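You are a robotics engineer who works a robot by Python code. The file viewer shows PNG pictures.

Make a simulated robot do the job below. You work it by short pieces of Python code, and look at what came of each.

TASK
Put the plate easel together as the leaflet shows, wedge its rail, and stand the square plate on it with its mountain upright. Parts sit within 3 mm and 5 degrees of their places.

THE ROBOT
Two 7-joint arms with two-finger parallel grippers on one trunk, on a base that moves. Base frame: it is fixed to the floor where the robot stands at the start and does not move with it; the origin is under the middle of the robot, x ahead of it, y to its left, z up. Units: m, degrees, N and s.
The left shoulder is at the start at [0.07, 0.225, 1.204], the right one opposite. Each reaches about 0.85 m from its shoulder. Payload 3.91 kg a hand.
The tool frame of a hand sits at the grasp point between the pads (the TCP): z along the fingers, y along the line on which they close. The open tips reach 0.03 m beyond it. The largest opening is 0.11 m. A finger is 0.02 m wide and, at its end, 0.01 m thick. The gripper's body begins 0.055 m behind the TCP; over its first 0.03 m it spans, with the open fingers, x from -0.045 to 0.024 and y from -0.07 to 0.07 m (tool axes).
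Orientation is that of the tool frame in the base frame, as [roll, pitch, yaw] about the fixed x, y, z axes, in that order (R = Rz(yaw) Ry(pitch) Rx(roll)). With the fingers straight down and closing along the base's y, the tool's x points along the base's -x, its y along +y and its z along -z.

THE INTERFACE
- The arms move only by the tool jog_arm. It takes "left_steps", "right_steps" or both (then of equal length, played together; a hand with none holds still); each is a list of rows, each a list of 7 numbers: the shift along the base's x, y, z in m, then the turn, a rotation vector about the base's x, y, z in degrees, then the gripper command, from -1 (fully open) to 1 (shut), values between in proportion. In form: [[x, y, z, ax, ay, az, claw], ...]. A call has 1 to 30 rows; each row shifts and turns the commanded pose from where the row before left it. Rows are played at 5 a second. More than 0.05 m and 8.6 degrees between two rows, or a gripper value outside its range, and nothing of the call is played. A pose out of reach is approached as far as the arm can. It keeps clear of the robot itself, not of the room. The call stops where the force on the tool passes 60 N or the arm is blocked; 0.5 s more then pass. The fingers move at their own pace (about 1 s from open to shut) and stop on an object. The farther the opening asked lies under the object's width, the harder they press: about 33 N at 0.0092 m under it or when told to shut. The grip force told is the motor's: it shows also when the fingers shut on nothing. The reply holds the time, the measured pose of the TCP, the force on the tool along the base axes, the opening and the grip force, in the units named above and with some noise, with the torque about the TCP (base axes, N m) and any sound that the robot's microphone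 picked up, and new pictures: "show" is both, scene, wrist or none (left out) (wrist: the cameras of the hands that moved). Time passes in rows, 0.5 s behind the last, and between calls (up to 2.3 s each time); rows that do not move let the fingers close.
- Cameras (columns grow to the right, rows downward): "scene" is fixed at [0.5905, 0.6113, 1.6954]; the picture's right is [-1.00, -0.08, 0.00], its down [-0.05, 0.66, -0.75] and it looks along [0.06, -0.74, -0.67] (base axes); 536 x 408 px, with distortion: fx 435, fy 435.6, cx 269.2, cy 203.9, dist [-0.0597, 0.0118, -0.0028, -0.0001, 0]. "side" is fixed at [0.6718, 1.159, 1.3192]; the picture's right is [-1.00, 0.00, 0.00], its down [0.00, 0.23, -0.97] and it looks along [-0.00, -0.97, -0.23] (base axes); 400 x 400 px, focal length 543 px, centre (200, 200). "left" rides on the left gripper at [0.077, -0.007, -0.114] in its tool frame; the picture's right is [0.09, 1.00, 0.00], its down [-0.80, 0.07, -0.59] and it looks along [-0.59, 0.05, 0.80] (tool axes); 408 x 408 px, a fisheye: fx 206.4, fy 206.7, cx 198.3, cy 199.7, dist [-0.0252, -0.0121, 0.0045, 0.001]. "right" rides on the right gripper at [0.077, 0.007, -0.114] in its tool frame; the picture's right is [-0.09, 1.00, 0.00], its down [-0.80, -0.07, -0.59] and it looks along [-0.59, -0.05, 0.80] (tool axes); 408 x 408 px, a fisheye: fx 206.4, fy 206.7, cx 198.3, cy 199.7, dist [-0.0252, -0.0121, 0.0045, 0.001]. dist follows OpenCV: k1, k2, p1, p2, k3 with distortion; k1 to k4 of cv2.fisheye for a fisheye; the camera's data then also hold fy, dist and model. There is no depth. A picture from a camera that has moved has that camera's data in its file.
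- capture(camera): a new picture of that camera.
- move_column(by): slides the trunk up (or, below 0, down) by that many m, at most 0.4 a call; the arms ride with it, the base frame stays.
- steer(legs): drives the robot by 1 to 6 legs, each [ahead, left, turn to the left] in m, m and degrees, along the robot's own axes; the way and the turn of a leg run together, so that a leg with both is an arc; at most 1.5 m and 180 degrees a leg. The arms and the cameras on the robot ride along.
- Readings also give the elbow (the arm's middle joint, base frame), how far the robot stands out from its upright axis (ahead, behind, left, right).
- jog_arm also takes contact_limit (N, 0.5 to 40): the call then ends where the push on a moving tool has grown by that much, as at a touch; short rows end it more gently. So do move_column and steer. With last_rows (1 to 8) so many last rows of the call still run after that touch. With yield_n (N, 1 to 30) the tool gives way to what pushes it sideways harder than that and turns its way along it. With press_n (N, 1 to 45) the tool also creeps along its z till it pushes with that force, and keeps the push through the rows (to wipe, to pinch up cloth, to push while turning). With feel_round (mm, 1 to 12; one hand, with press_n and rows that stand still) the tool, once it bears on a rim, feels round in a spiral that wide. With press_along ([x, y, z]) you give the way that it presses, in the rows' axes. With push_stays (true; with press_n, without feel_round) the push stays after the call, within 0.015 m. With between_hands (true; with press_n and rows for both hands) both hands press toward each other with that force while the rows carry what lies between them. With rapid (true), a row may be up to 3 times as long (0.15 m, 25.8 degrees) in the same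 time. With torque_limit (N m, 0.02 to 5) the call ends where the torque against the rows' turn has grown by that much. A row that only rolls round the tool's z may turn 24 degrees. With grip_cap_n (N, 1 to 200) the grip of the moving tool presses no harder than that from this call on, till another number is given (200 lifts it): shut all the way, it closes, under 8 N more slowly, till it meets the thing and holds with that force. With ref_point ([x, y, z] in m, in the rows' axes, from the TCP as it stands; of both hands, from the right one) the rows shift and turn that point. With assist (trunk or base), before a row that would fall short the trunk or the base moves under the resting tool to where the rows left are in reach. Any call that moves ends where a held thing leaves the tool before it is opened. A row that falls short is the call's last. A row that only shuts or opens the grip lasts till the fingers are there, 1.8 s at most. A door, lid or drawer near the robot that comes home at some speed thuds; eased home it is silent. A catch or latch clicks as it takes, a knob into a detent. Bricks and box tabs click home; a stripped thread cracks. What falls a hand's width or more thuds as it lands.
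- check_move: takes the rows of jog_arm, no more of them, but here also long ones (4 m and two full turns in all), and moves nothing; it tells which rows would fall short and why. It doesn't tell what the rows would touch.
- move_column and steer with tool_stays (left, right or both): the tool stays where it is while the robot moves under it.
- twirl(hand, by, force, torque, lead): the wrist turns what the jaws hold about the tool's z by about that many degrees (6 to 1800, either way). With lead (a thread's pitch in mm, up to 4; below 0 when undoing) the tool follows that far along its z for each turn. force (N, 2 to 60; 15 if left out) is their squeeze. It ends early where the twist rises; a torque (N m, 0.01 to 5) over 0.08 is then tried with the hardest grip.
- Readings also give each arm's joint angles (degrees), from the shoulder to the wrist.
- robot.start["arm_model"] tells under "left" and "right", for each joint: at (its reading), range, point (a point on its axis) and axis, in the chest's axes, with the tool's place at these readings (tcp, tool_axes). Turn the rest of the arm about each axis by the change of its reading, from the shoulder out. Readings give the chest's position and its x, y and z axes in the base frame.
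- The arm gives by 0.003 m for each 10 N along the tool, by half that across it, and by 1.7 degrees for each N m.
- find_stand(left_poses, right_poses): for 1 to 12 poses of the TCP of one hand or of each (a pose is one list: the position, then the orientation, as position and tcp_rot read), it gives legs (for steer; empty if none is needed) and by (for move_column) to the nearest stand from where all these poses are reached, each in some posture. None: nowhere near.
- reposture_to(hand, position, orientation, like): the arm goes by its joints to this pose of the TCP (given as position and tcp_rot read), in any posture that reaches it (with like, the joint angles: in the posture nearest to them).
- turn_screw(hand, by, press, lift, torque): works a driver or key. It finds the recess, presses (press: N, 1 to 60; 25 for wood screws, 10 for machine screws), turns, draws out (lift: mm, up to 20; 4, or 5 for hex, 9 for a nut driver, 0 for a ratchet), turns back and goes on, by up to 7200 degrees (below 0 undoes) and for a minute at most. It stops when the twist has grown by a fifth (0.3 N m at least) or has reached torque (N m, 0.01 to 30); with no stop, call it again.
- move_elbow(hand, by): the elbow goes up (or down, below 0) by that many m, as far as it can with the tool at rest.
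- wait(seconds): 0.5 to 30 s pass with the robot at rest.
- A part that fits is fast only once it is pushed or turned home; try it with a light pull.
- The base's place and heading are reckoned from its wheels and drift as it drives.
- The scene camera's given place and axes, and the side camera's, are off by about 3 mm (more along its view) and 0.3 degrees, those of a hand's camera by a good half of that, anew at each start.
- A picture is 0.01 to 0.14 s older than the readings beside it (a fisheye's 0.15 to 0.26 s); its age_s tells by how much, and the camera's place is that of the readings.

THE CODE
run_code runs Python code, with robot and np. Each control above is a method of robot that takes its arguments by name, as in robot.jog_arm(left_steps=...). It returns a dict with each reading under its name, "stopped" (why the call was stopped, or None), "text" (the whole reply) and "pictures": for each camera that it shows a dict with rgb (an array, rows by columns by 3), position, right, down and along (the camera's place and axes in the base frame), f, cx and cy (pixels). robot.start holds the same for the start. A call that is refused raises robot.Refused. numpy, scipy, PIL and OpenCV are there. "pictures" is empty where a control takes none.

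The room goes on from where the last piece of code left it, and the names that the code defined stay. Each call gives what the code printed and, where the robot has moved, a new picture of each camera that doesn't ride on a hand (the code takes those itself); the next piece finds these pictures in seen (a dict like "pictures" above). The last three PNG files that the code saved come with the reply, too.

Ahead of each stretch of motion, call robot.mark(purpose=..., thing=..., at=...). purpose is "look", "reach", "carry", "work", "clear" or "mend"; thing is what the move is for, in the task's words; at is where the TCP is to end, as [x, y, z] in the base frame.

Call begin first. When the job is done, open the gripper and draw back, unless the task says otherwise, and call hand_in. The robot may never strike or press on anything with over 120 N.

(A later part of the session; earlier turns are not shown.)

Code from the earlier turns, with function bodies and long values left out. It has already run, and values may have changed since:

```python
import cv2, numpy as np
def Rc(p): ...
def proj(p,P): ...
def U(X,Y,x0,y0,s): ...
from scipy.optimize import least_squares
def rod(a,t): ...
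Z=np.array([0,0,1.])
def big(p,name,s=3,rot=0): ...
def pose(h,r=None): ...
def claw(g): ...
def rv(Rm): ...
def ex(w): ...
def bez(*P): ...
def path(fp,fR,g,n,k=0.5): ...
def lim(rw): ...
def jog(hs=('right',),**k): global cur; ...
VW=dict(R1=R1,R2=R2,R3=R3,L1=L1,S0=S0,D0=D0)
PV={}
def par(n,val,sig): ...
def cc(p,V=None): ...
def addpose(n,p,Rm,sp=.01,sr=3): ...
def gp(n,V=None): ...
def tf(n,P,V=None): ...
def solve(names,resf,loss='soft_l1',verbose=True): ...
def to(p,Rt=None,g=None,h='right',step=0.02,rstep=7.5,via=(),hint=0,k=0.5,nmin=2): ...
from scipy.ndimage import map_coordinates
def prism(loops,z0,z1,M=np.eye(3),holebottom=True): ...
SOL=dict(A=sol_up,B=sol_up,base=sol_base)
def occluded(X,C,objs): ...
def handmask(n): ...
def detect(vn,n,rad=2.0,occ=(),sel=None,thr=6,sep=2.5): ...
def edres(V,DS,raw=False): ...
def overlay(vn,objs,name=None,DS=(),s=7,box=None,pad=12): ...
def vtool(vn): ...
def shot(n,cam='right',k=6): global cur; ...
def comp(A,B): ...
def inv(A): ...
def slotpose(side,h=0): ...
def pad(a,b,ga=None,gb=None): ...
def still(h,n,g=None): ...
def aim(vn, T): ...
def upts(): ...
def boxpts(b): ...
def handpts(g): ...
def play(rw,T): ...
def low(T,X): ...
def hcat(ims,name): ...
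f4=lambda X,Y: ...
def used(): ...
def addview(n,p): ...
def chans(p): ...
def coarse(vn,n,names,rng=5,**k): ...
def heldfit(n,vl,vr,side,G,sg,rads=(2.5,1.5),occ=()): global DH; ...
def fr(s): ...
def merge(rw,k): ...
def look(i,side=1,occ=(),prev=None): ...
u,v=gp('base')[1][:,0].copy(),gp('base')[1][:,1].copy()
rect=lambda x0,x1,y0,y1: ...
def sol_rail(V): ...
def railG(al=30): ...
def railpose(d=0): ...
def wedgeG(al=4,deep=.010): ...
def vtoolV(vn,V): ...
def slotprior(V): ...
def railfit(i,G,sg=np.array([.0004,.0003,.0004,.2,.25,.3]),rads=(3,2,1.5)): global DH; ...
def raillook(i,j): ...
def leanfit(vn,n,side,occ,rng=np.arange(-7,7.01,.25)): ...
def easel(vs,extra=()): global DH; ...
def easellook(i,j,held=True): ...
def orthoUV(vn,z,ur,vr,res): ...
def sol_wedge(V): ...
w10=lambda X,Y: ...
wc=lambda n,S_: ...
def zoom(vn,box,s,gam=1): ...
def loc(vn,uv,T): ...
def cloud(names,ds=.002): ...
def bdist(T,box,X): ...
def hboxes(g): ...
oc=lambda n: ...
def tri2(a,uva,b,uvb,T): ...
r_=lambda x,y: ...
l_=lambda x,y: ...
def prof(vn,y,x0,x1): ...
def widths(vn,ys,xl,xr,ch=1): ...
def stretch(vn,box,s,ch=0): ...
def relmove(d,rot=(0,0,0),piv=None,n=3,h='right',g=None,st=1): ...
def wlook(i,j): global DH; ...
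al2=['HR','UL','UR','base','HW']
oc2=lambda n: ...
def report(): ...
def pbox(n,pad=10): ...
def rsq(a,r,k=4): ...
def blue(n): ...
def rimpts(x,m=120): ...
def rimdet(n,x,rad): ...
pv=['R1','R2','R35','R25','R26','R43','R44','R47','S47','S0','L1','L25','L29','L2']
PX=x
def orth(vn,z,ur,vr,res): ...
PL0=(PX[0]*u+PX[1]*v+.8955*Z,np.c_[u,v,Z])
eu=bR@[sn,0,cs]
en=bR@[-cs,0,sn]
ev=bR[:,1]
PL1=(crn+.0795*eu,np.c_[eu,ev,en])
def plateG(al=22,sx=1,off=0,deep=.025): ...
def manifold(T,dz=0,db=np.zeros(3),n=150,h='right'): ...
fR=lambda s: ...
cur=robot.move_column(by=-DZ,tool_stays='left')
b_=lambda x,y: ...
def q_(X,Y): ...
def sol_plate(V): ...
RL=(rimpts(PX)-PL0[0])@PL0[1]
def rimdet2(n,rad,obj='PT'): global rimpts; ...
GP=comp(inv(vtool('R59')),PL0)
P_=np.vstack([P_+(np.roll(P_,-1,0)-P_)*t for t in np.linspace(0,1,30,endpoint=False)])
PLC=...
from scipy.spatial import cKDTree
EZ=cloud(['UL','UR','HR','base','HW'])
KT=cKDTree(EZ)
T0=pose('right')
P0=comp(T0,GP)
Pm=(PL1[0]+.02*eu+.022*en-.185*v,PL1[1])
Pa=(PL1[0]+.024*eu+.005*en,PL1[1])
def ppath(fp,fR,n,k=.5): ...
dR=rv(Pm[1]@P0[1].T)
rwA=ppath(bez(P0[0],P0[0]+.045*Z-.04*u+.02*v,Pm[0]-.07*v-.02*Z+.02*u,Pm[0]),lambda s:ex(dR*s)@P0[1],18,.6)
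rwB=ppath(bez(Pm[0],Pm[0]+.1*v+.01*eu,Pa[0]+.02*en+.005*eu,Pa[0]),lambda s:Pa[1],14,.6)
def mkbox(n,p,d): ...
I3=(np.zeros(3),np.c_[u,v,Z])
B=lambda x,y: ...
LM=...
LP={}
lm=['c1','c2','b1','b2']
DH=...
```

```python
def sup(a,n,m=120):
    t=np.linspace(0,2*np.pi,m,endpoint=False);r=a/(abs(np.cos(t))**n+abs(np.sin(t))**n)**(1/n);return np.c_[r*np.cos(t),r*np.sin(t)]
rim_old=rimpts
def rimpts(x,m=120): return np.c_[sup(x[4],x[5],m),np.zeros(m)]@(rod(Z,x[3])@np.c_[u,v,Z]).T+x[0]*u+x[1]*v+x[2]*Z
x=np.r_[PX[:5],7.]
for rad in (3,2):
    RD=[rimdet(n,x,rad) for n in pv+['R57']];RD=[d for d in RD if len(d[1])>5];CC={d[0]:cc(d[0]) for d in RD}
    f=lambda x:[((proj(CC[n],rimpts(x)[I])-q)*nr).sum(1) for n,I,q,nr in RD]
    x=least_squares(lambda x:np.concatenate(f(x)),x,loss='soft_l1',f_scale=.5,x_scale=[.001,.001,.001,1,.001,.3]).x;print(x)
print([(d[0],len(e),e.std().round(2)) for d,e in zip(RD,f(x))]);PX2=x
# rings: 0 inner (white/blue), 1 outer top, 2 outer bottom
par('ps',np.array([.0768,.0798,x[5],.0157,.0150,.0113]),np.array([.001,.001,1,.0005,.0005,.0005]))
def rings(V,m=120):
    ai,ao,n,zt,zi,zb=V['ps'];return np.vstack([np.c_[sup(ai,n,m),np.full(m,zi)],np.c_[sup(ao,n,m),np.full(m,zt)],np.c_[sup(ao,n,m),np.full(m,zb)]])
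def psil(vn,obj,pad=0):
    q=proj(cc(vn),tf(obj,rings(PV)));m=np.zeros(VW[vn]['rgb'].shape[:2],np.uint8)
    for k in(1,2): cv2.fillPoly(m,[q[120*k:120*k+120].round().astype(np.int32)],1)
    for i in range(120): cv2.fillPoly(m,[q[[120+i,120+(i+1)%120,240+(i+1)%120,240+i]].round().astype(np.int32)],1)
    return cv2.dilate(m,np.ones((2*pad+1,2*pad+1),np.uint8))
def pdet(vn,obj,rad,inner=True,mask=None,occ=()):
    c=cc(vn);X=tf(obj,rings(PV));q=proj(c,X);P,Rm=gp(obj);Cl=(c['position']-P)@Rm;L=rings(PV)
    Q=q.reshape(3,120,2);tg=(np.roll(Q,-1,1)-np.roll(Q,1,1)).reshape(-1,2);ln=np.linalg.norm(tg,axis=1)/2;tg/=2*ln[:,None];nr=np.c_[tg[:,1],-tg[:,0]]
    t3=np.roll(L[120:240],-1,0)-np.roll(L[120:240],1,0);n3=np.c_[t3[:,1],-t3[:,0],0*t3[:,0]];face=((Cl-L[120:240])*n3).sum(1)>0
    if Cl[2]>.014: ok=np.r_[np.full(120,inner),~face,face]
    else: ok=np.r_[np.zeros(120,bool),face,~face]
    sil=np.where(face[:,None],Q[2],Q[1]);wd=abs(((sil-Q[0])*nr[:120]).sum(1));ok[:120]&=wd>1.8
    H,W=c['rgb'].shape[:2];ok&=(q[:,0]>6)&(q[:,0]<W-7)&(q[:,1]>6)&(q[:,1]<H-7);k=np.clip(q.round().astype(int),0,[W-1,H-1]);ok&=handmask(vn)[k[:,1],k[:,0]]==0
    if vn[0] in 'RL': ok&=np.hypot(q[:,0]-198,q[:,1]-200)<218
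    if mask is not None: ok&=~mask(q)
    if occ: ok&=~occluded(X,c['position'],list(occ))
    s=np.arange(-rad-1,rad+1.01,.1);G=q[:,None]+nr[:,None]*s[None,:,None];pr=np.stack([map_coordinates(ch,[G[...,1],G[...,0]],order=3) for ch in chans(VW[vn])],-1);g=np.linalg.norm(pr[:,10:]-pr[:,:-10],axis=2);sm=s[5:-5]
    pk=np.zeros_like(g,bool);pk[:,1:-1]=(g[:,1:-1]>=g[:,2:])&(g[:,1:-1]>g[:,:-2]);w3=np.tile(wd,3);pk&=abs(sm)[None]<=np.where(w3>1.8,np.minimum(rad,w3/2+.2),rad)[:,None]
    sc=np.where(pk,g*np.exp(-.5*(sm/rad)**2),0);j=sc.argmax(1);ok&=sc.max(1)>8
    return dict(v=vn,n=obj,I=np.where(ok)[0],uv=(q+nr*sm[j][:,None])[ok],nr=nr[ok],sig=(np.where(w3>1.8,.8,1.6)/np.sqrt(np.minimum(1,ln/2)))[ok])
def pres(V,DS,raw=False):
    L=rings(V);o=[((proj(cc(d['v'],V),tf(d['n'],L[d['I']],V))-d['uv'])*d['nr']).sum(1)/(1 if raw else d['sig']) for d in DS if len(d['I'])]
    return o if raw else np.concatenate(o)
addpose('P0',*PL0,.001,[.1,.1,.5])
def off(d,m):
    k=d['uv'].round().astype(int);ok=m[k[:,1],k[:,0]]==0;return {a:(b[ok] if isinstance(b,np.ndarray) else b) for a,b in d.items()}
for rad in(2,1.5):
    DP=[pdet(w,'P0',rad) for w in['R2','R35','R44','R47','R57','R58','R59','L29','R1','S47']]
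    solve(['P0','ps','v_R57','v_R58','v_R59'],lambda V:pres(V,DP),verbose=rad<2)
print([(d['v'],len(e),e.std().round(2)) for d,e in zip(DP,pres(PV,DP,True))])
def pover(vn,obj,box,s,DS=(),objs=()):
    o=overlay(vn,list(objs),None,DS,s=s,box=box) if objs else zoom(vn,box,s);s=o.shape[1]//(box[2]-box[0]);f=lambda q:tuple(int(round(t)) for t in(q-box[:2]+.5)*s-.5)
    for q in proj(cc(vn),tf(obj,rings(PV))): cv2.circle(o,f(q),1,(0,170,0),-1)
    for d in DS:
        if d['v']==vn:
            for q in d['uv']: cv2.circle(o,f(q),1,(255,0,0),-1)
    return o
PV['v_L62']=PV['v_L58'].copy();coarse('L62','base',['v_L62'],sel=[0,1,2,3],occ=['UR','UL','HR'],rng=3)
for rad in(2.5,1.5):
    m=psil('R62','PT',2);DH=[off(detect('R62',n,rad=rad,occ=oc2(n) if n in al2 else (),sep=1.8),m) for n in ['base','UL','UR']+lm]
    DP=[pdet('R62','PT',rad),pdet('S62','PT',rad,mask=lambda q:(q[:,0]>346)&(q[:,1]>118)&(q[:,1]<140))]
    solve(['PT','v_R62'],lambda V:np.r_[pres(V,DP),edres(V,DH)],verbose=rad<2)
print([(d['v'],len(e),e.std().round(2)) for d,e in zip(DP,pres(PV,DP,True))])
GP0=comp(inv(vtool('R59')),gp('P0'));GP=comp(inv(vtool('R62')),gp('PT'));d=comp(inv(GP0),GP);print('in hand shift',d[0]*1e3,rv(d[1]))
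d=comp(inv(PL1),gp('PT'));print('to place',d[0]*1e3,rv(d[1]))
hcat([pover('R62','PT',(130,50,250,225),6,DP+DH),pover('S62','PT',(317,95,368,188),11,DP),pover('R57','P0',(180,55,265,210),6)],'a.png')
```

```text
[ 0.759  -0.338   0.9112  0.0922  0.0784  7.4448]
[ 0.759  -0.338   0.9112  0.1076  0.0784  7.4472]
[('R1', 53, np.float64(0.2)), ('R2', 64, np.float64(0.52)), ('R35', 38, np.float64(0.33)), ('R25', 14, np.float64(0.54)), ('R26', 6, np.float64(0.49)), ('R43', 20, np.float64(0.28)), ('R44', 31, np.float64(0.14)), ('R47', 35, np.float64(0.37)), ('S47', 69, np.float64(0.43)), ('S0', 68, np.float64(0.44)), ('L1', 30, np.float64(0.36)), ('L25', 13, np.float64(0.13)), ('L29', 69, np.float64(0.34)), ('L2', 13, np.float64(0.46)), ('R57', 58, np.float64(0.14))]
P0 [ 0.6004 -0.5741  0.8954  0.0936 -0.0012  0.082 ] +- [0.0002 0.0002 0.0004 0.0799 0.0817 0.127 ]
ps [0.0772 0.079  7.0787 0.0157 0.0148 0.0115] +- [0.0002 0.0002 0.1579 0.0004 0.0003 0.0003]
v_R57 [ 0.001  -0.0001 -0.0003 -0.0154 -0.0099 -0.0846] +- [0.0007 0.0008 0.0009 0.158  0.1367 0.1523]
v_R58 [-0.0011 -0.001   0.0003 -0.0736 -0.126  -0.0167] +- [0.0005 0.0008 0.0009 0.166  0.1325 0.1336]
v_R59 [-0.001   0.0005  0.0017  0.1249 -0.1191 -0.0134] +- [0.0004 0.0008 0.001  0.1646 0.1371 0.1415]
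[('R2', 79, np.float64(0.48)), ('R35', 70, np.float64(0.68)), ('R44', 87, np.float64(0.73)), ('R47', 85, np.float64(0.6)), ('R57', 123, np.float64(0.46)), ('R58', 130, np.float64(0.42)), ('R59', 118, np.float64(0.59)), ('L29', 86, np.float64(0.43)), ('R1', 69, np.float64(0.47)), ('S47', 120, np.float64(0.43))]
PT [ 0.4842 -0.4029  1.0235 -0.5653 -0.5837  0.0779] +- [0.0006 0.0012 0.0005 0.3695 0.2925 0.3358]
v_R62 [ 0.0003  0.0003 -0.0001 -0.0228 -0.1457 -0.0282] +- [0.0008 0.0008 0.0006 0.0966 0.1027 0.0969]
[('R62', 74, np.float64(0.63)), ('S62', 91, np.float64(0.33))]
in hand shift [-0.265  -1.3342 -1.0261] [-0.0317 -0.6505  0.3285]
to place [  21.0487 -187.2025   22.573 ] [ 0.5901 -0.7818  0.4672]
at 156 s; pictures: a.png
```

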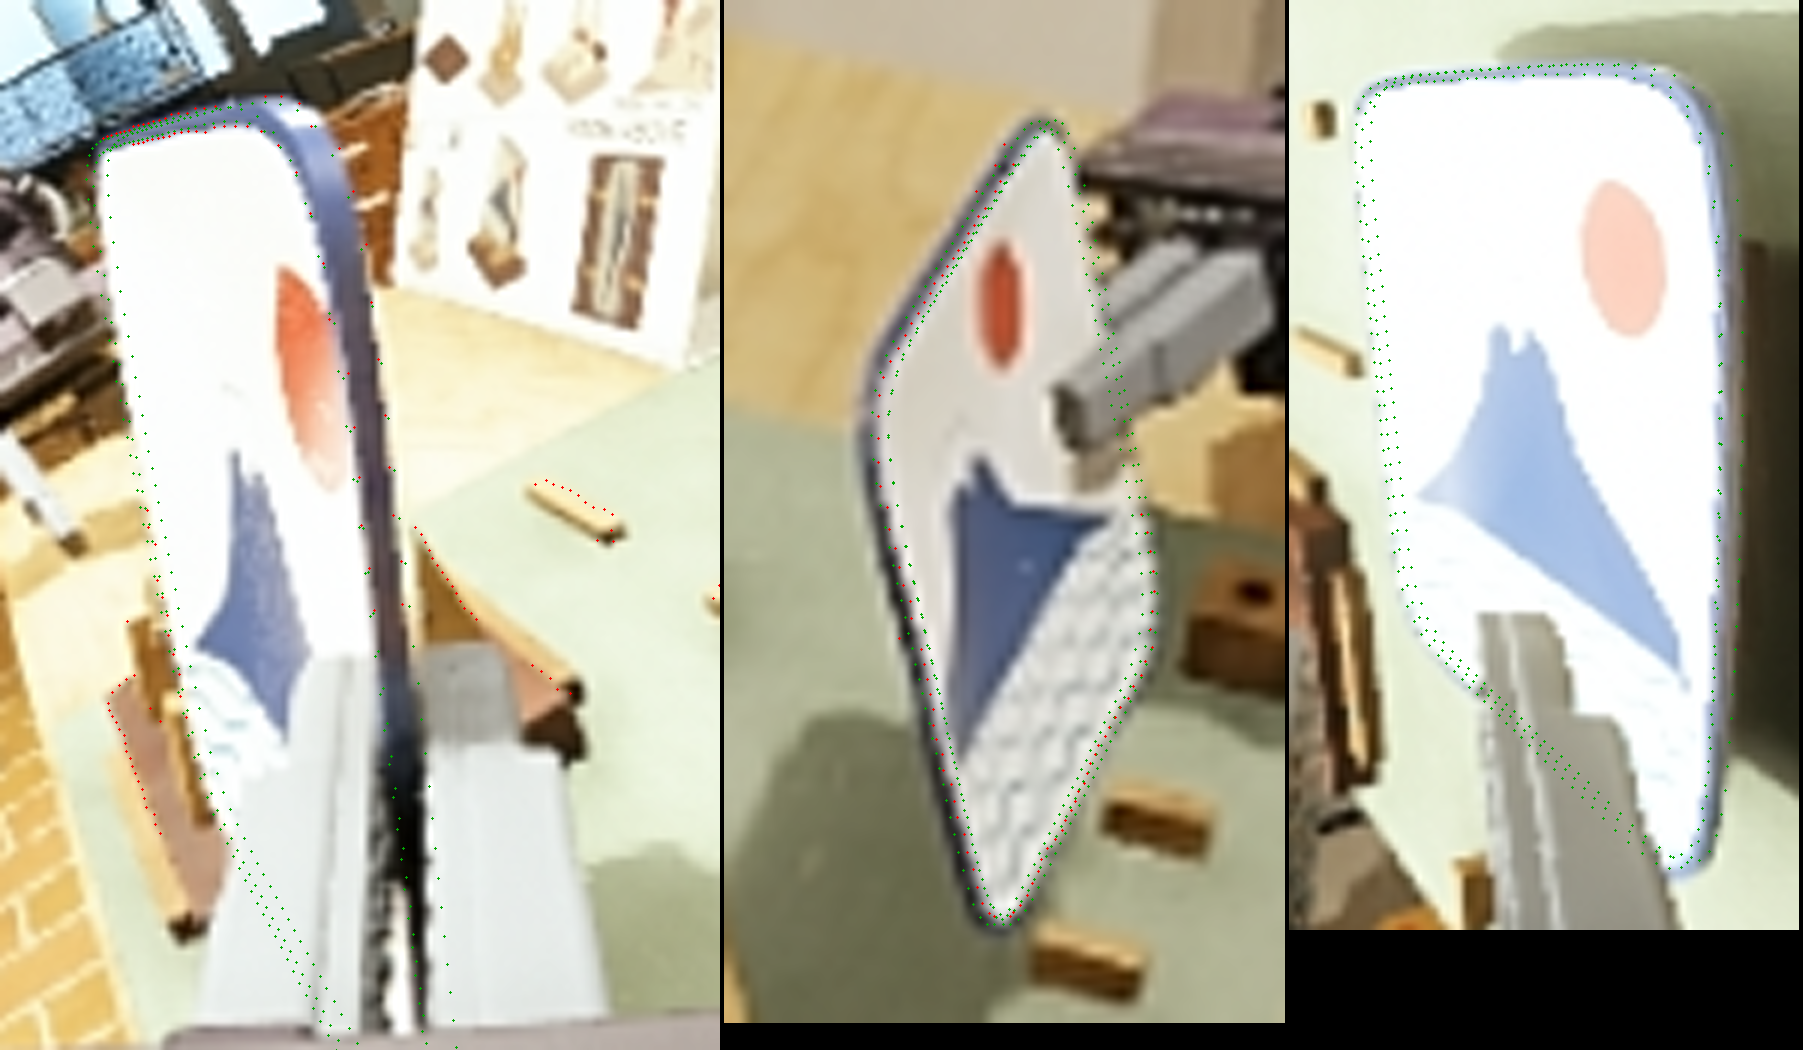

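```python
d=comp(inv(GP0),GP);GP=comp(GP0,(d[0]/2,ex(rv(d[1])/2)))
P0=comp(vtool('R62'),GP);Pa=(PL1[0]+.02*eu+.006*en,PL1[1]);dR=rv(Pa[1]@P0[1].T)
rwB=ppath(bez(P0[0],P0[0]+.1*v+.01*eu,Pa[0]+.02*en+.009*eu,Pa[0]),lambda s:ex(dR*s)@P0[1],14,.6)+still('right',1);c=robot.check_move(right_steps=rwB)['text'];print(lim(rwB),c)
def plook(i,j,held=True):
    global DH,DP
    a,b,s='R%d'%i,'L%d'%i,'S%d'%i;shot(a);shot(b,'left');shot(s,'scene');PV['v_'+a]=PV['v_R%d'%j].copy();PV['v_'+b]=PV['v_L%d'%j].copy()
    coarse(b,'base',['v_'+b],sel=[0,1,2,3],occ=['UR','UL','HR'],rng=3)
    addpose('PT',*(comp(vtool(a),GP) if held else gp('PT')),.002,1)
    hcat([pover(a,'PT',(120,50,300,225),5,(),['base','UL','UR']+lm),pover(s,'PT',(275,135,355,240),8,(),['base','UL','UR'])],'a.png')
    hcat([np.rot90(pover(b,'PT',(120,125,215,220),8,(),['base','UL']),2),np.rot90(zoom(b,(120,125,215,220),8),2)],'b.png')
if c.startswith('every'):
    jog(right_steps=rwB);plook(63,62)
```

```text
(15, np.float64(0.0221), np.float64(0.08)) every row is in reach
t 160.2 stopped None
right [0.52, -0.3039, 1.0211] [-111.8, -71.5, -20.1] F [0.4, -0.3, -2.6] T [-0.22, 0.12, 0.0] gap 0.0045 33.4 q [37.1, 76.1, -89.6, 124.7, 26.7, 7.5, -111.4]
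["right joints allow a turn about the tool's z of: [280.0, -60.0]"]
at 160 s; pictures: scene, side, a.png, b.png
```

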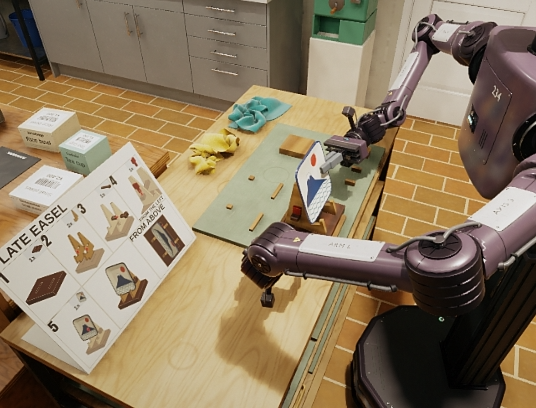

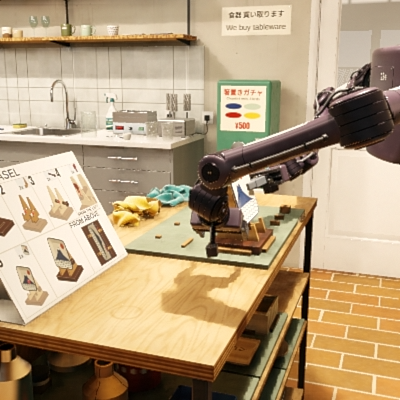

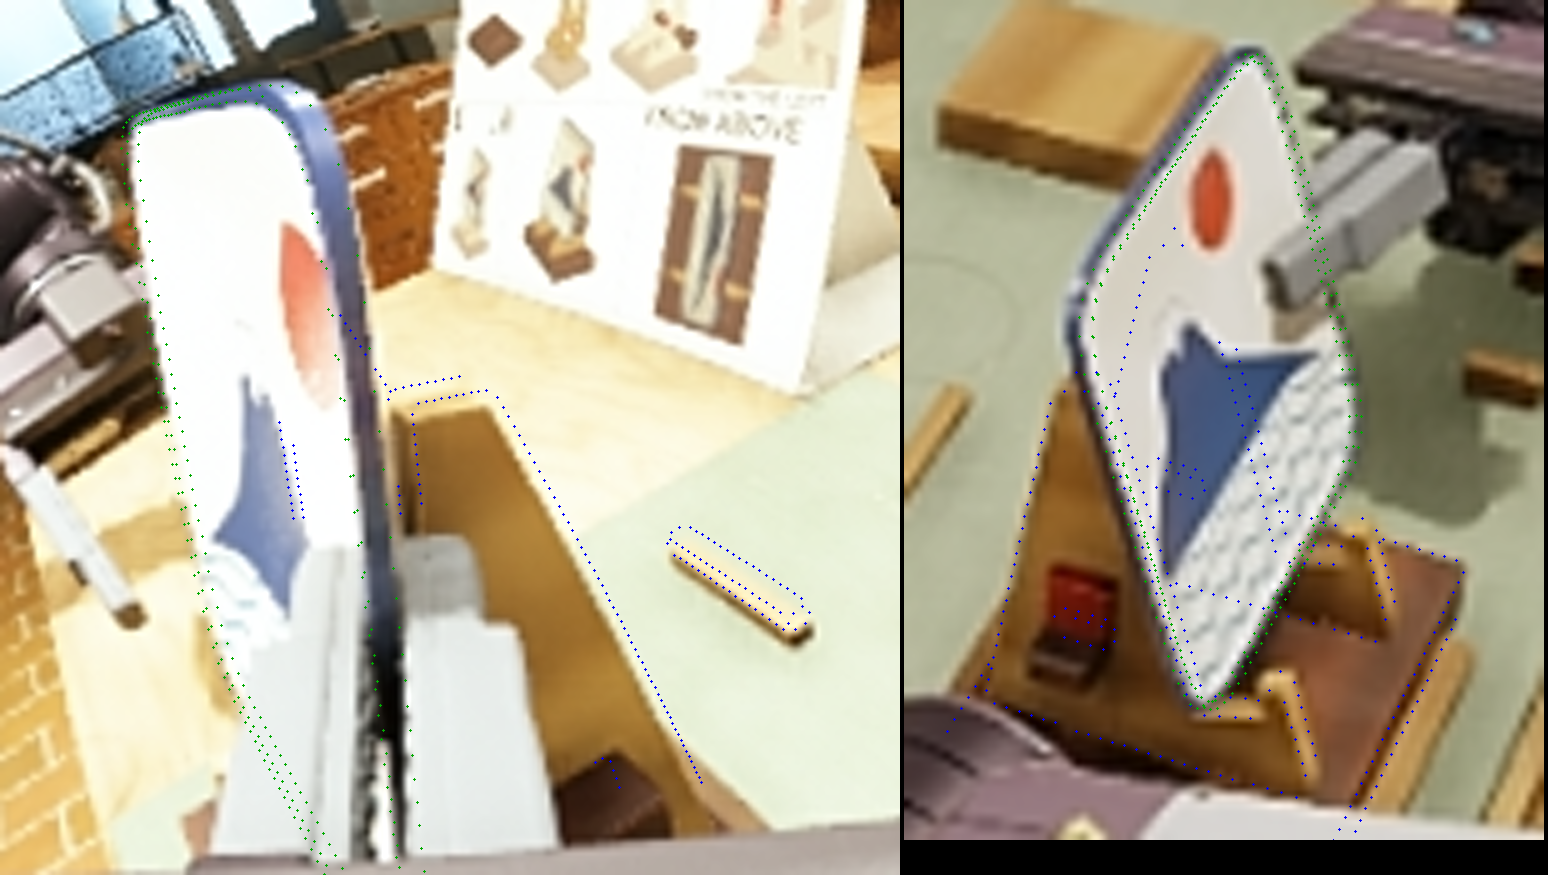

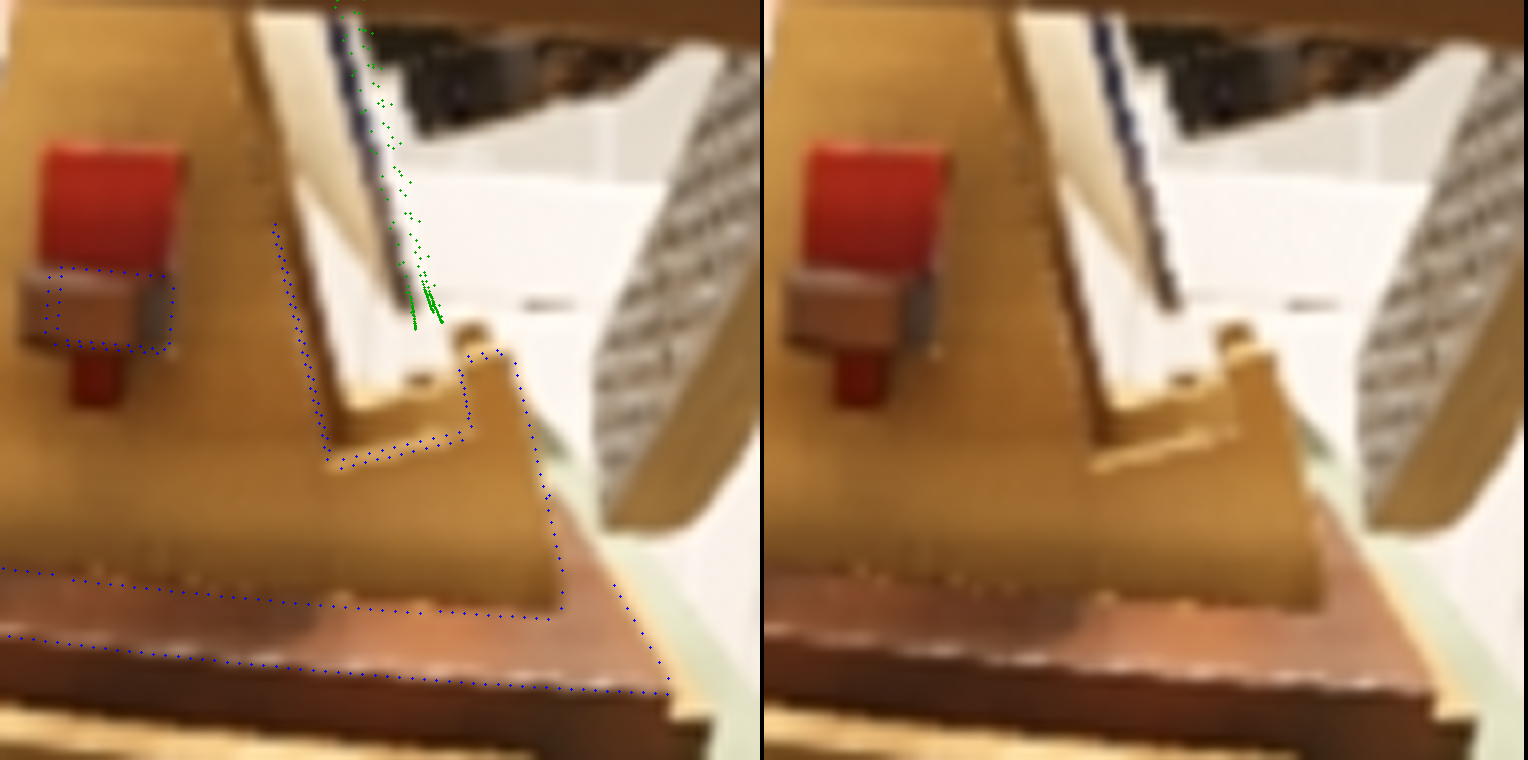

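```python
def pfit(i,held=True,rads=(3,2,1.3),useL=True,free=()):
    global DH,DP
    a,b,s='R%d'%i,'L%d'%i,'S%d'%i
    def tie(V):
        p=VW[a];q=cc(a,V);P,Rm=pose('right',p['r']);V0=dict(V);V0['v_'+a]=np.zeros(6);q0=cc(a,V0);dR=Rc(q).T@Rc(q0);T=(q['position']+dR@(P-q0['position']),dR@Rm)
        d=comp(inv(comp(T,GP)),gp('PT',V));return np.r_[d[0]/.0008,rv(d[1])/.4]*(1 if held else 0)
    for rad in rads:
        ma,mb=psil(a,'PT',2),psil(b,'PT',3);ft=proj(cc(s),pose('right')[0][None])[0]
        DH=[off(detect(a,n,rad=rad,occ=oc2(n) if n in al2 else (),sep=1.8),ma) for n in ['base','UR','HR']+lm]+[off(detect(b,n,rad=min(rad,2),occ=oc2(n) if n in al2 else (),sel=[0,1,2,3] if n=='base' else None),mb) for n in ['base','UL','HW','b1']]
        DP=[pdet(a,'PT',min(2,rad)),pdet(s,'PT',min(2,rad),mask=lambda q:np.hypot(*(q-ft).T)<11)]+([pdet(b,'PT',rad,inner=False,mask=lambda q:np.tile(rings(PV)[:120,1]<.06,3),occ=['UL'])] if useL else [])
        solve(['PT','v_'+a,'v_'+b,*free],lambda V:np.r_[pres(V,DP),edres(V,DH),tie(V)],verbose=rad==rads[-1])
    print([(d['v'],len(d['I'])) for d in DP],[e.std().round(2) for e in pres(PV,DP,True)],[(d['v'],d['n'],len(e),e.std().round(2)) for d,e in zip(DH,edres(PV,DH,True)) if len(e)])
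    d=comp(inv(PL1),gp('PT'));print('to place (up,left,front)',d[0]*1e3,rv(d[1]))
    hcat([pover(a,'PT',(120,50,400,260),4,DH+DP,['base','UL','UR','HR']+lm),pover(s,'PT',(275,135,355,240),8,DP,['base','UL','UR'])],'a.png')
    hcat([np.rot90(pover(b,'PT',(120,125,215,220),8,DP,['base','UL']),2),np.rot90(zoom(b,(120,125,215,220),8),2)],'b.png')
print(coarse('R63','UR',['v_R63'],occ=['HR'],rng=4));addpose('PT',*comp(vtool('R63'),GP),.003,1.5)
pfit(63,useL=False,rads=(2.5,2));pfit(63,rads=(1.5,1.3))
```

```text
[-1.   3.5]
PT [ 0.5618 -0.2324  1.0188  0.1107 -0.4251  0.6392] +- [0.0004 0.0007 0.0003 0.2784 0.2367 0.2393]
v_R63 [ 0.0023 -0.0008 -0.0009 -0.4526  0.1974  0.4052] +- [0.0003 0.0003 0.0004 0.0721 0.0779 0.0503]
v_L63 [ 0.0006  0.001  -0.0016  0.0329  0.0563 -0.6839] +- [0.0007 0.0006 0.0004 0.124  0.1457 0.069 ]
[('R63', 69), ('S63', 95)] [np.float64(0.75), np.float64(0.52)] [('R63', 'base', 1, np.float64(0.0)), ('R63', 'UR', 83, np.float64(0.25)), ('R63', 'HR', 15, np.float64(0.38)), ('R63', 'c1', 9, np.float64(0.23)), ('R63', 'c2', 16, np.float64(0.31)), ('R63', 'b1', 55, np.float64(0.27)), ('R63', 'b2', 35, np.float64(0.16)), ('L63', 'base', 85, np.float64(0.41)), ('L63', 'UL', 88, np.float64(0.59)), ('L63', 'HW', 29, np.float64(0.29)), ('L63', 'b1', 43, np.float64(0.49))]
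to place (up,left,front) [21.4863 -0.5033  6.1966] [ 0.4256 -0.4558 -0.1043]
PT [ 0.562  -0.232   1.019   0.22   -0.3814  0.6814] +- [0.0004 0.0007 0.0003 0.2765 0.2376 0.2447]
v_R63 [ 0.0024 -0.0007 -0.001  -0.4639  0.2183  0.3933] +- [0.0003 0.0003 0.0004 0.0716 0.0771 0.0496]
v_L63 [ 0.0006  0.001  -0.0016  0.0377  0.0579 -0.6912] +- [0.0007 0.0006 0.0004 0.1235 0.1459 0.068 ]
[('R63', 65), ('S63', 95), ('L63', 0)] [np.float64(0.66), np.float64(0.6)] [('R63', 'base', 1, np.float64(0.0)), ('R63', 'UR', 83, np.float64(0.24)), ('R63', 'HR', 15, np.float64(0.35)), ('R63', 'c1', 9, np.float64(0.23)), ('R63', 'c2', 16, np.float64(0.32)), ('R63', 'b1', 55, np.float64(0.27)), ('R63', 'b2', 36, np.float64(0.15)), ('L63', 'base', 85, np.float64(0.42)), ('L63', 'UL', 82, np.float64(0.37)), ('L63', 'HW', 29, np.float64(0.28)), ('L63', 'b1', 43, np.float64(0.46))]
to place (up,left,front) [21.61   -0.1276  6.2211] [ 0.493  -0.3778 -0.175 ]
at 160 s; pictures: a.png, b.png
```

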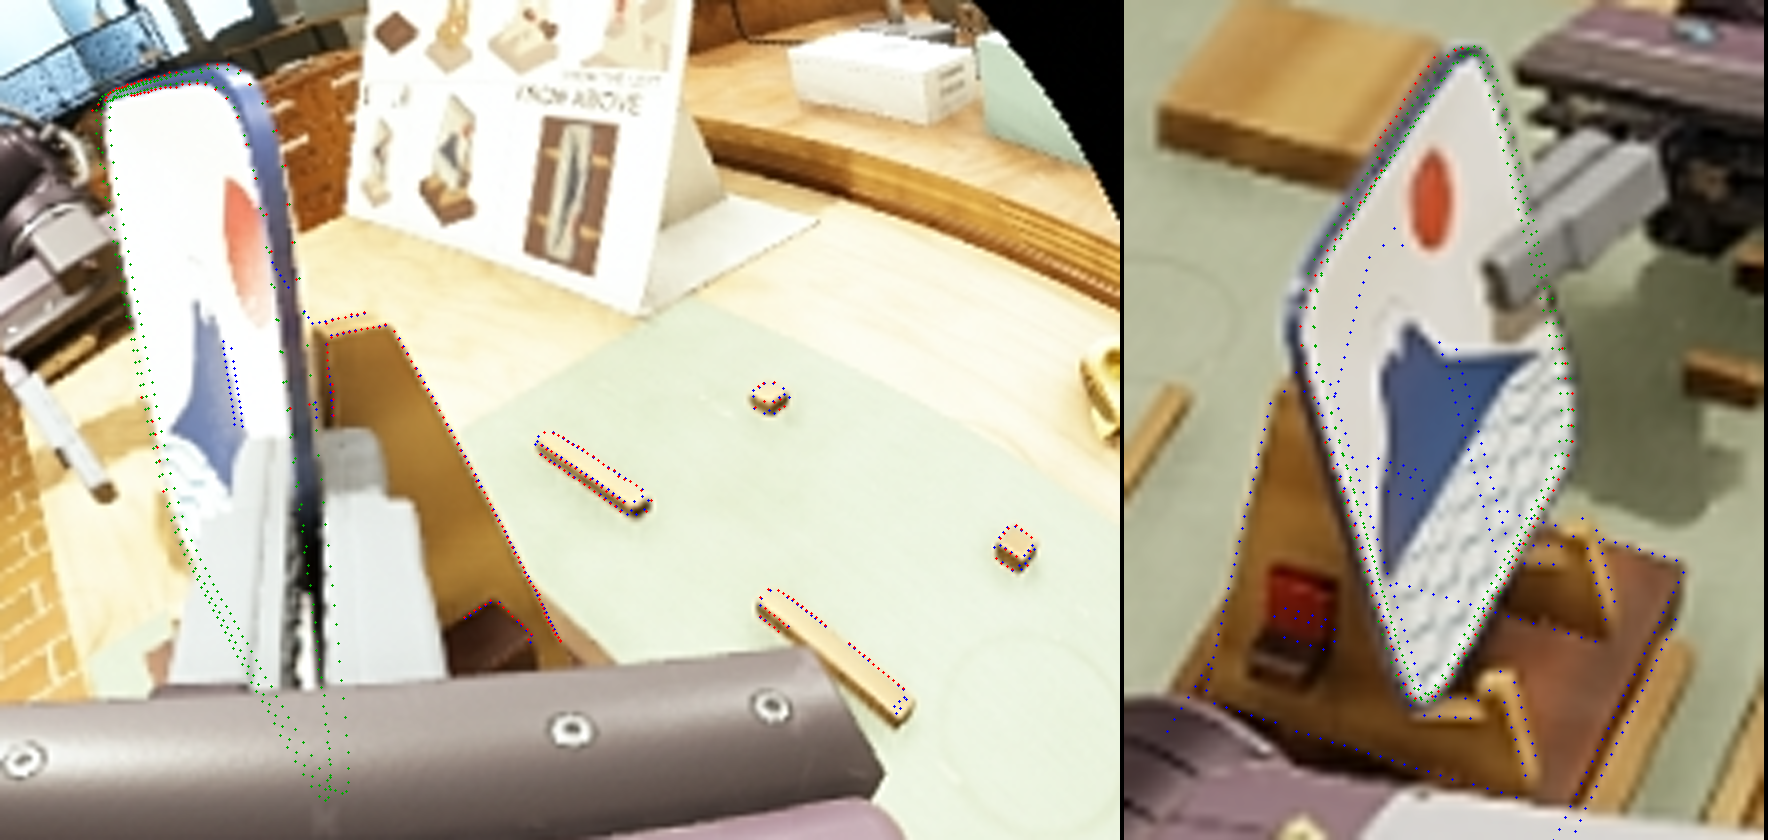

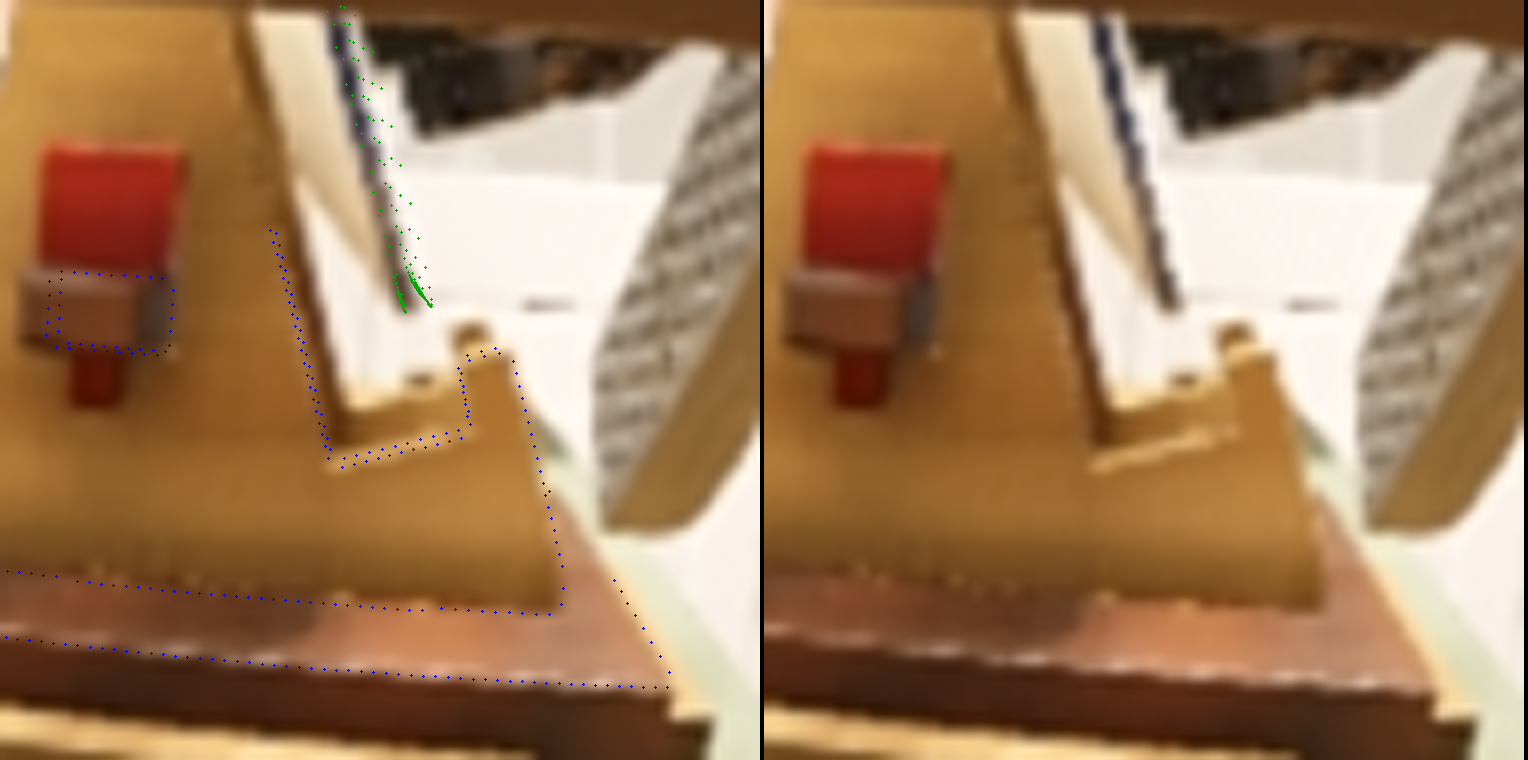

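```python
pp=comp(pose('right'),GP)[0]
rw=relmove(-.003*en-.008*eu+.0003*ev,-.45*eu+.4*ev+.15*en,pp,n=2,st=0)+relmove(-.0012*en-.009*eu,n=3,st=0)+relmove(-.0008*en-.005*eu,n=4,st=3)
robot.mark(purpose='carry',thing='the square plate',at=list(map(float,play(rw,pose('right'))[-1][0])))
jog(right_steps=rw,contact_limit=3.5)
plook(64,63);pfit(64,useL=False,rads=(2.5,1.5,1.3))
print('F in plate axes',np.array(cur['right_contact_force'])@PL1[1],np.array(cur['right_torque'])@PL1[1])
```

```text
t 162.8 stopped stopped in row 10 (right hand): the force on the tool changed by as much as was asked; the commanded pose now lies on the row's line, as far along as the tool got
right [0.52, -0.3022, 1.0015] [-111.9, -71.3, -20.3] F [0.3, 0.6, -1.0] T [-0.02, 0.02, 0.0] gap 0.0045 33.0 q [35.2, 73.6, -90.3, 121.8, 28.4, 8.3, -112.5]
["right joints allow a turn about the tool's z of: [290.0, -60.0]", "stopped in row 10 (right hand): the force on the tool changed by as much as was asked; the commanded pose now lies on the row's line, as far along as the tool got"]
PT [ 0.5608 -0.2315  0.9984 -0.1994 -0.1063  0.0992] +- [0.0004 0.0006 0.0003 0.2701 0.2353 0.2361]
v_R64 [ 0.0019  0.0004 -0.0005 -0.3761  0.2271  0.2772] +- [0.0003 0.0003 0.0003 0.0676 0.0698 0.0459]
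v_L64 [ 0.0013  0.0004 -0.0003  0.1673  0.2141 -0.6675] +- [0.0007 0.0006 0.0005 0.126  0.1406 0.0687]
[('R64', 62), ('S64', 96)] [np.float64(0.64), np.float64(0.43)] [('R64', 'base', 7, np.float64(0.09)), ('R64', 'UR', 87, np.float64(0.37)), ('R64', 'HR', 24, np.float64(0.42)), ('R64', 'c1', 11, np.float64(0.3)), ('R64', 'c2', 14, np.float64(0.22)), ('R64', 'b1', 56, np.float64(0.32)), ('R64', 'b2', 82, np.float64(0.24)), ('L64', 'base', 86, np.float64(0.47)), ('L64', 'UL', 83, np.float64(0.4)), ('L64', 'HW', 29, np.float64(0.39)), ('L64', 'b1', 46, np.float64(0.49))]
to place (up,left,front) [ 1.6772 -0.0265  1.0673] [-0.0563 -0.1858 -0.303 ]
F in plate axes [-0.9261  0.666  -0.3857] [-0.0079  0.0121  0.0243]
at 163 s; pictures: scene, side, a.png, b.png
```

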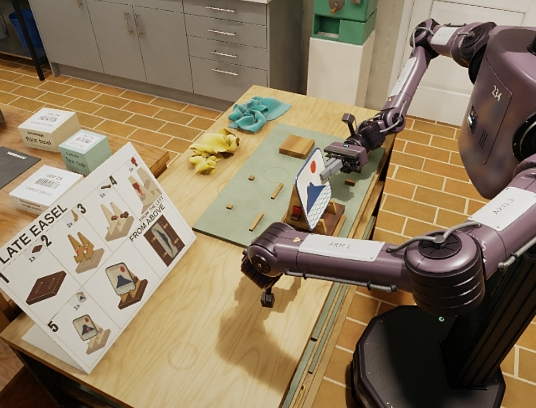

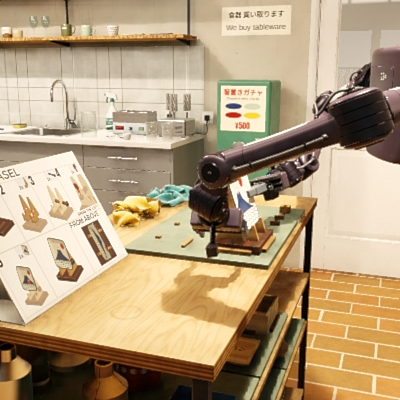

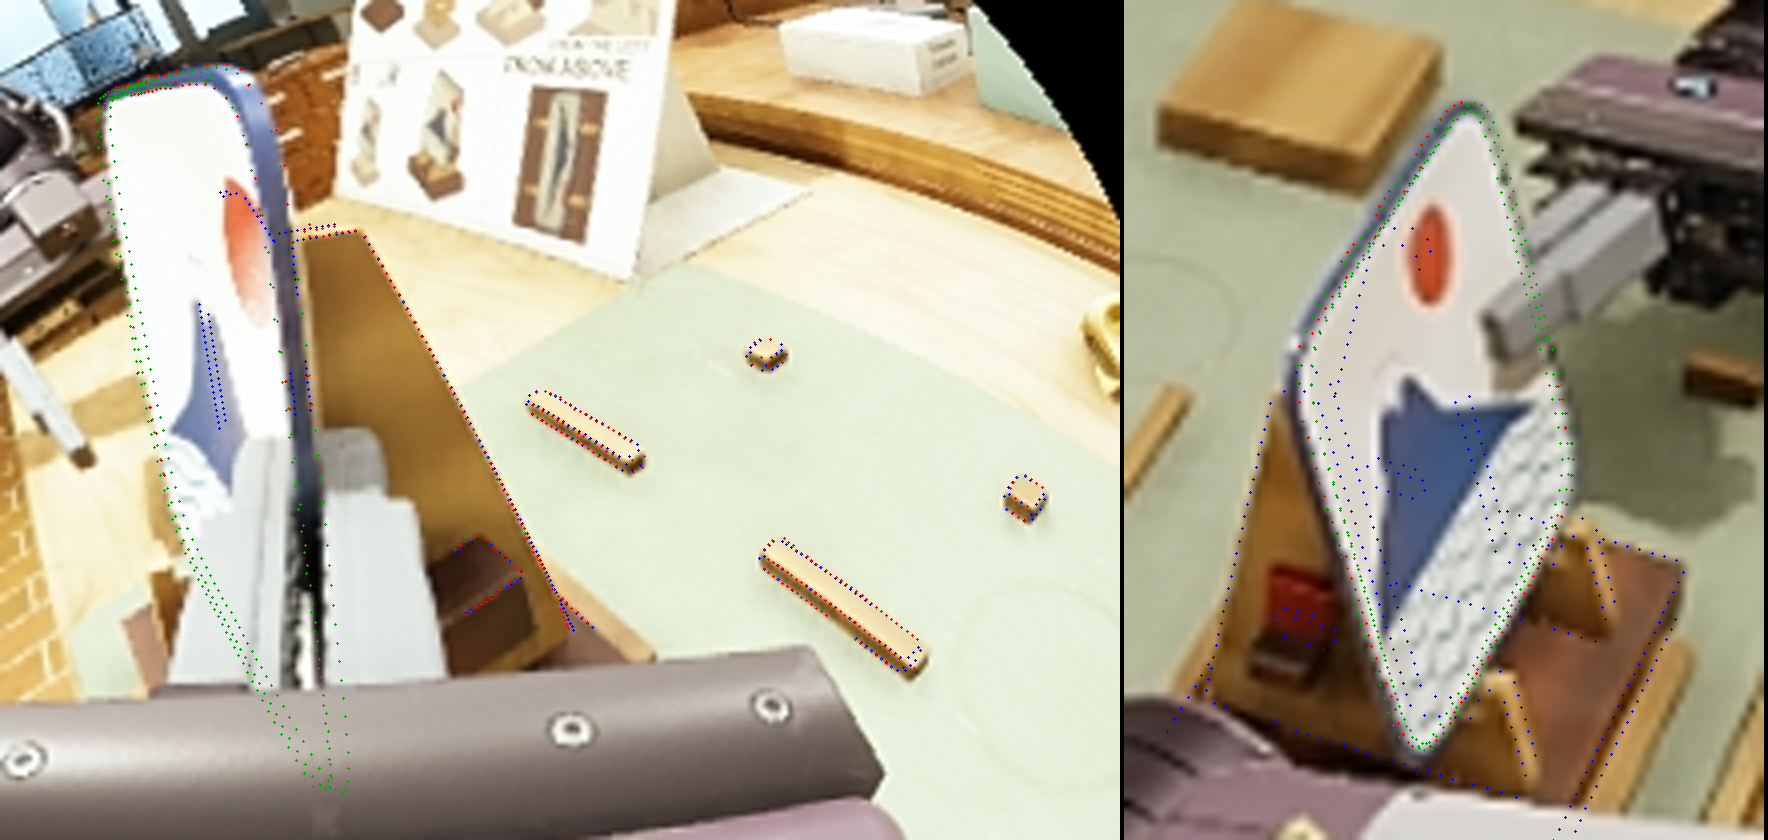

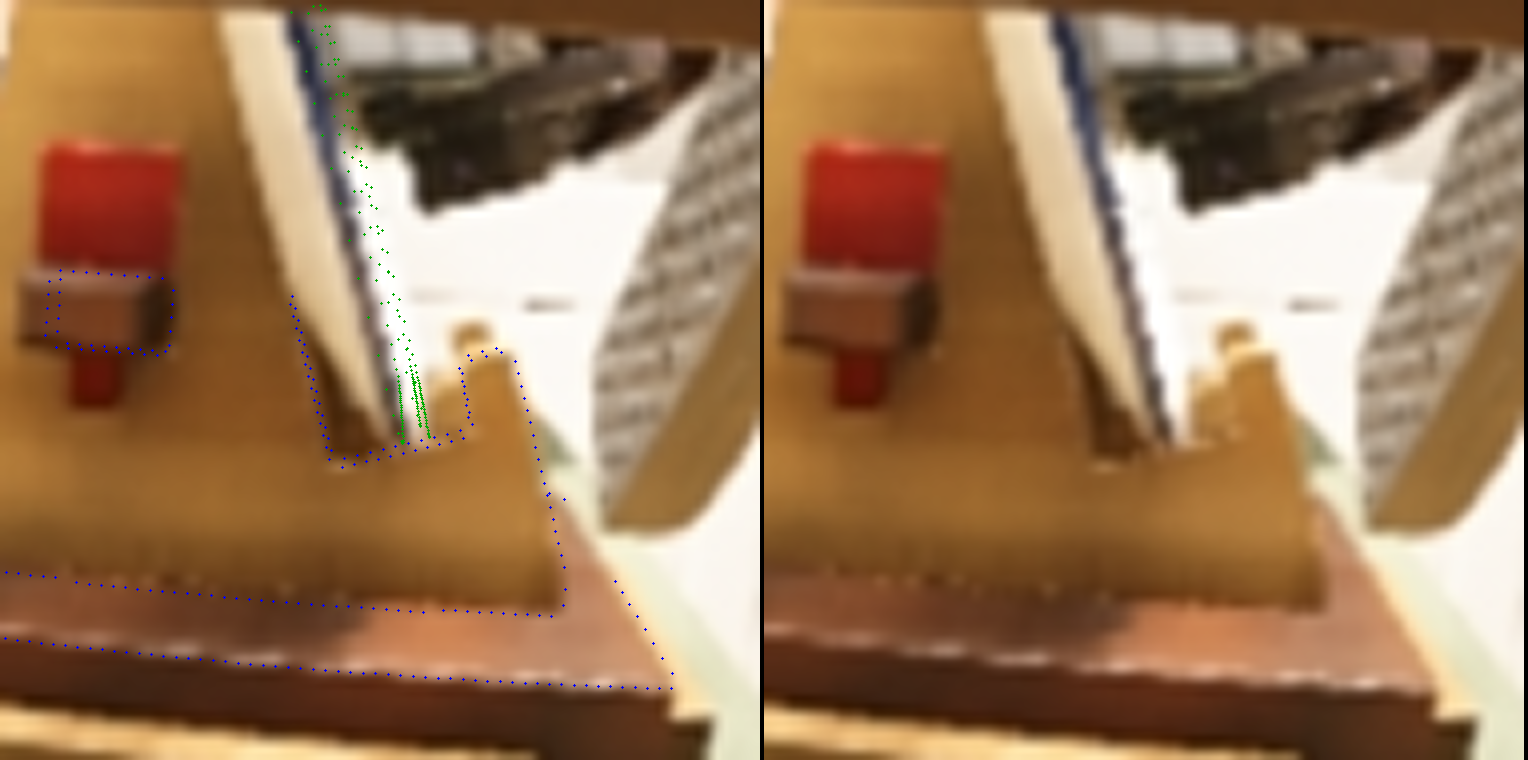

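```python
jog(right_steps=relmove(-.0006*eu-.0003*en,n=1,st=2))
print('F in plate axes',np.array(cur['right_contact_force'])@PL1[1],np.array(cur['right_torque'])@PL1[1])
T0=pose('right');E=T0[0]-.055*T0[1][:,2]
robot.mark(purpose='clear',thing='the square plate',at=list(map(float,E)))
jog(right_steps=still('right',2,claw(.024)))
if cur['right_finger_gap']>.02:
    rw=to(E,step=.012)+still('right',1);c=robot.check_move(right_steps=rw)['text'];print(c)
    if c.startswith('every'): jog(right_steps=rw)
plook(65,64,held=False);print(coarse('R65','UR',['v_R65'],occ=['HR'],rng=4));pfit(65,held=False,useL=False,rads=(2,1.5,1.3))
```

```text
t 163.4 stopped None
right [0.5201, -0.3022, 1.0014] [-111.8, -71.3, -20.4] F [-0.6, -0.8, 1.5] T [-0.08, 0.03, -0.01] gap 0.0045 33.0 q [35.2, 73.5, -90.3, 121.7, 28.4, 8.3, -112.4]
["right joints allow a turn about the tool's z of: [290.0, -60.0]"]
F in plate axes [ 1.3351 -0.9553  0.7449] [-0.0359  0.0013  0.0782]
t 166.0 stopped None
right [0.5199, -0.3025, 1.0002] [-112.0, -71.3, -20.1] F [0.3, -0.8, -0.3] T [-0.02, 0.02, 0.0] gap 0.0236 0.0 q [35.2, 73.4, -90.3, 121.6, 28.4, 8.3, -112.4]
["right joints allow a turn about the tool's z of: [290.0, -60.0]"]
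every row is in reach
t 167.6 stopped None
right [0.4831, -0.3433, 1.007] [-112.0, -71.2, -20.1] F [-0.3, 0.0, 0.3] T [0.02, -0.04, -0.02] gap 0.0236 0.1 q [31.6, 83.4, -92.0, 125.9, 32.1, 15.1, -112.7]
["right joints allow a turn about the tool's z of: [280.0, -60.0]"]
[0. 0.]
PT [ 0.5612 -0.2312  0.999   0.6071  0.1433  0.1858] +- [0.0004 0.0007 0.0005 0.3876 0.2829 0.2901]
v_R65 [ 0.0012  0.0007 -0.0007 -0.4725  0.09    0.2802] +- [0.0005 0.0004 0.0004 0.0795 0.0937 0.0608]
v_L65 [ 0.0007  0.0008 -0.0014  0.0803  0.0413 -0.6453] +- [0.0007 0.0006 0.0005 0.1285 0.1468 0.0714]
[('R65', 107), ('S65', 109)] [np.float64(0.56), np.float64(0.38)] [('R65', 'base', 29, np.float64(0.2)), ('R65', 'UR', 72, np.float64(0.34)), ('R65', 'HR', 7, np.float64(0.12)), ('R65', 'c1', 8, np.float64(0.51)), ('R65', 'c2', 11, np.float64(0.31)), ('R65', 'b1', 45, np.float64(0.36)), ('R65', 'b2', 70, np.float64(0.22)), ('L65', 'base', 85, np.float64(0.43)), ('L65', 'UL', 84, np.float64(0.43)), ('L65', 'HW', 29, np.float64(0.33)), ('L65', 'b1', 40, np.float64(0.49))]
to place (up,left,front) [2.3404 0.3499 1.0409] [ 0.2806  0.1545 -0.744 ]
at 168 s; pictures: scene, side, a.png, b.png
```

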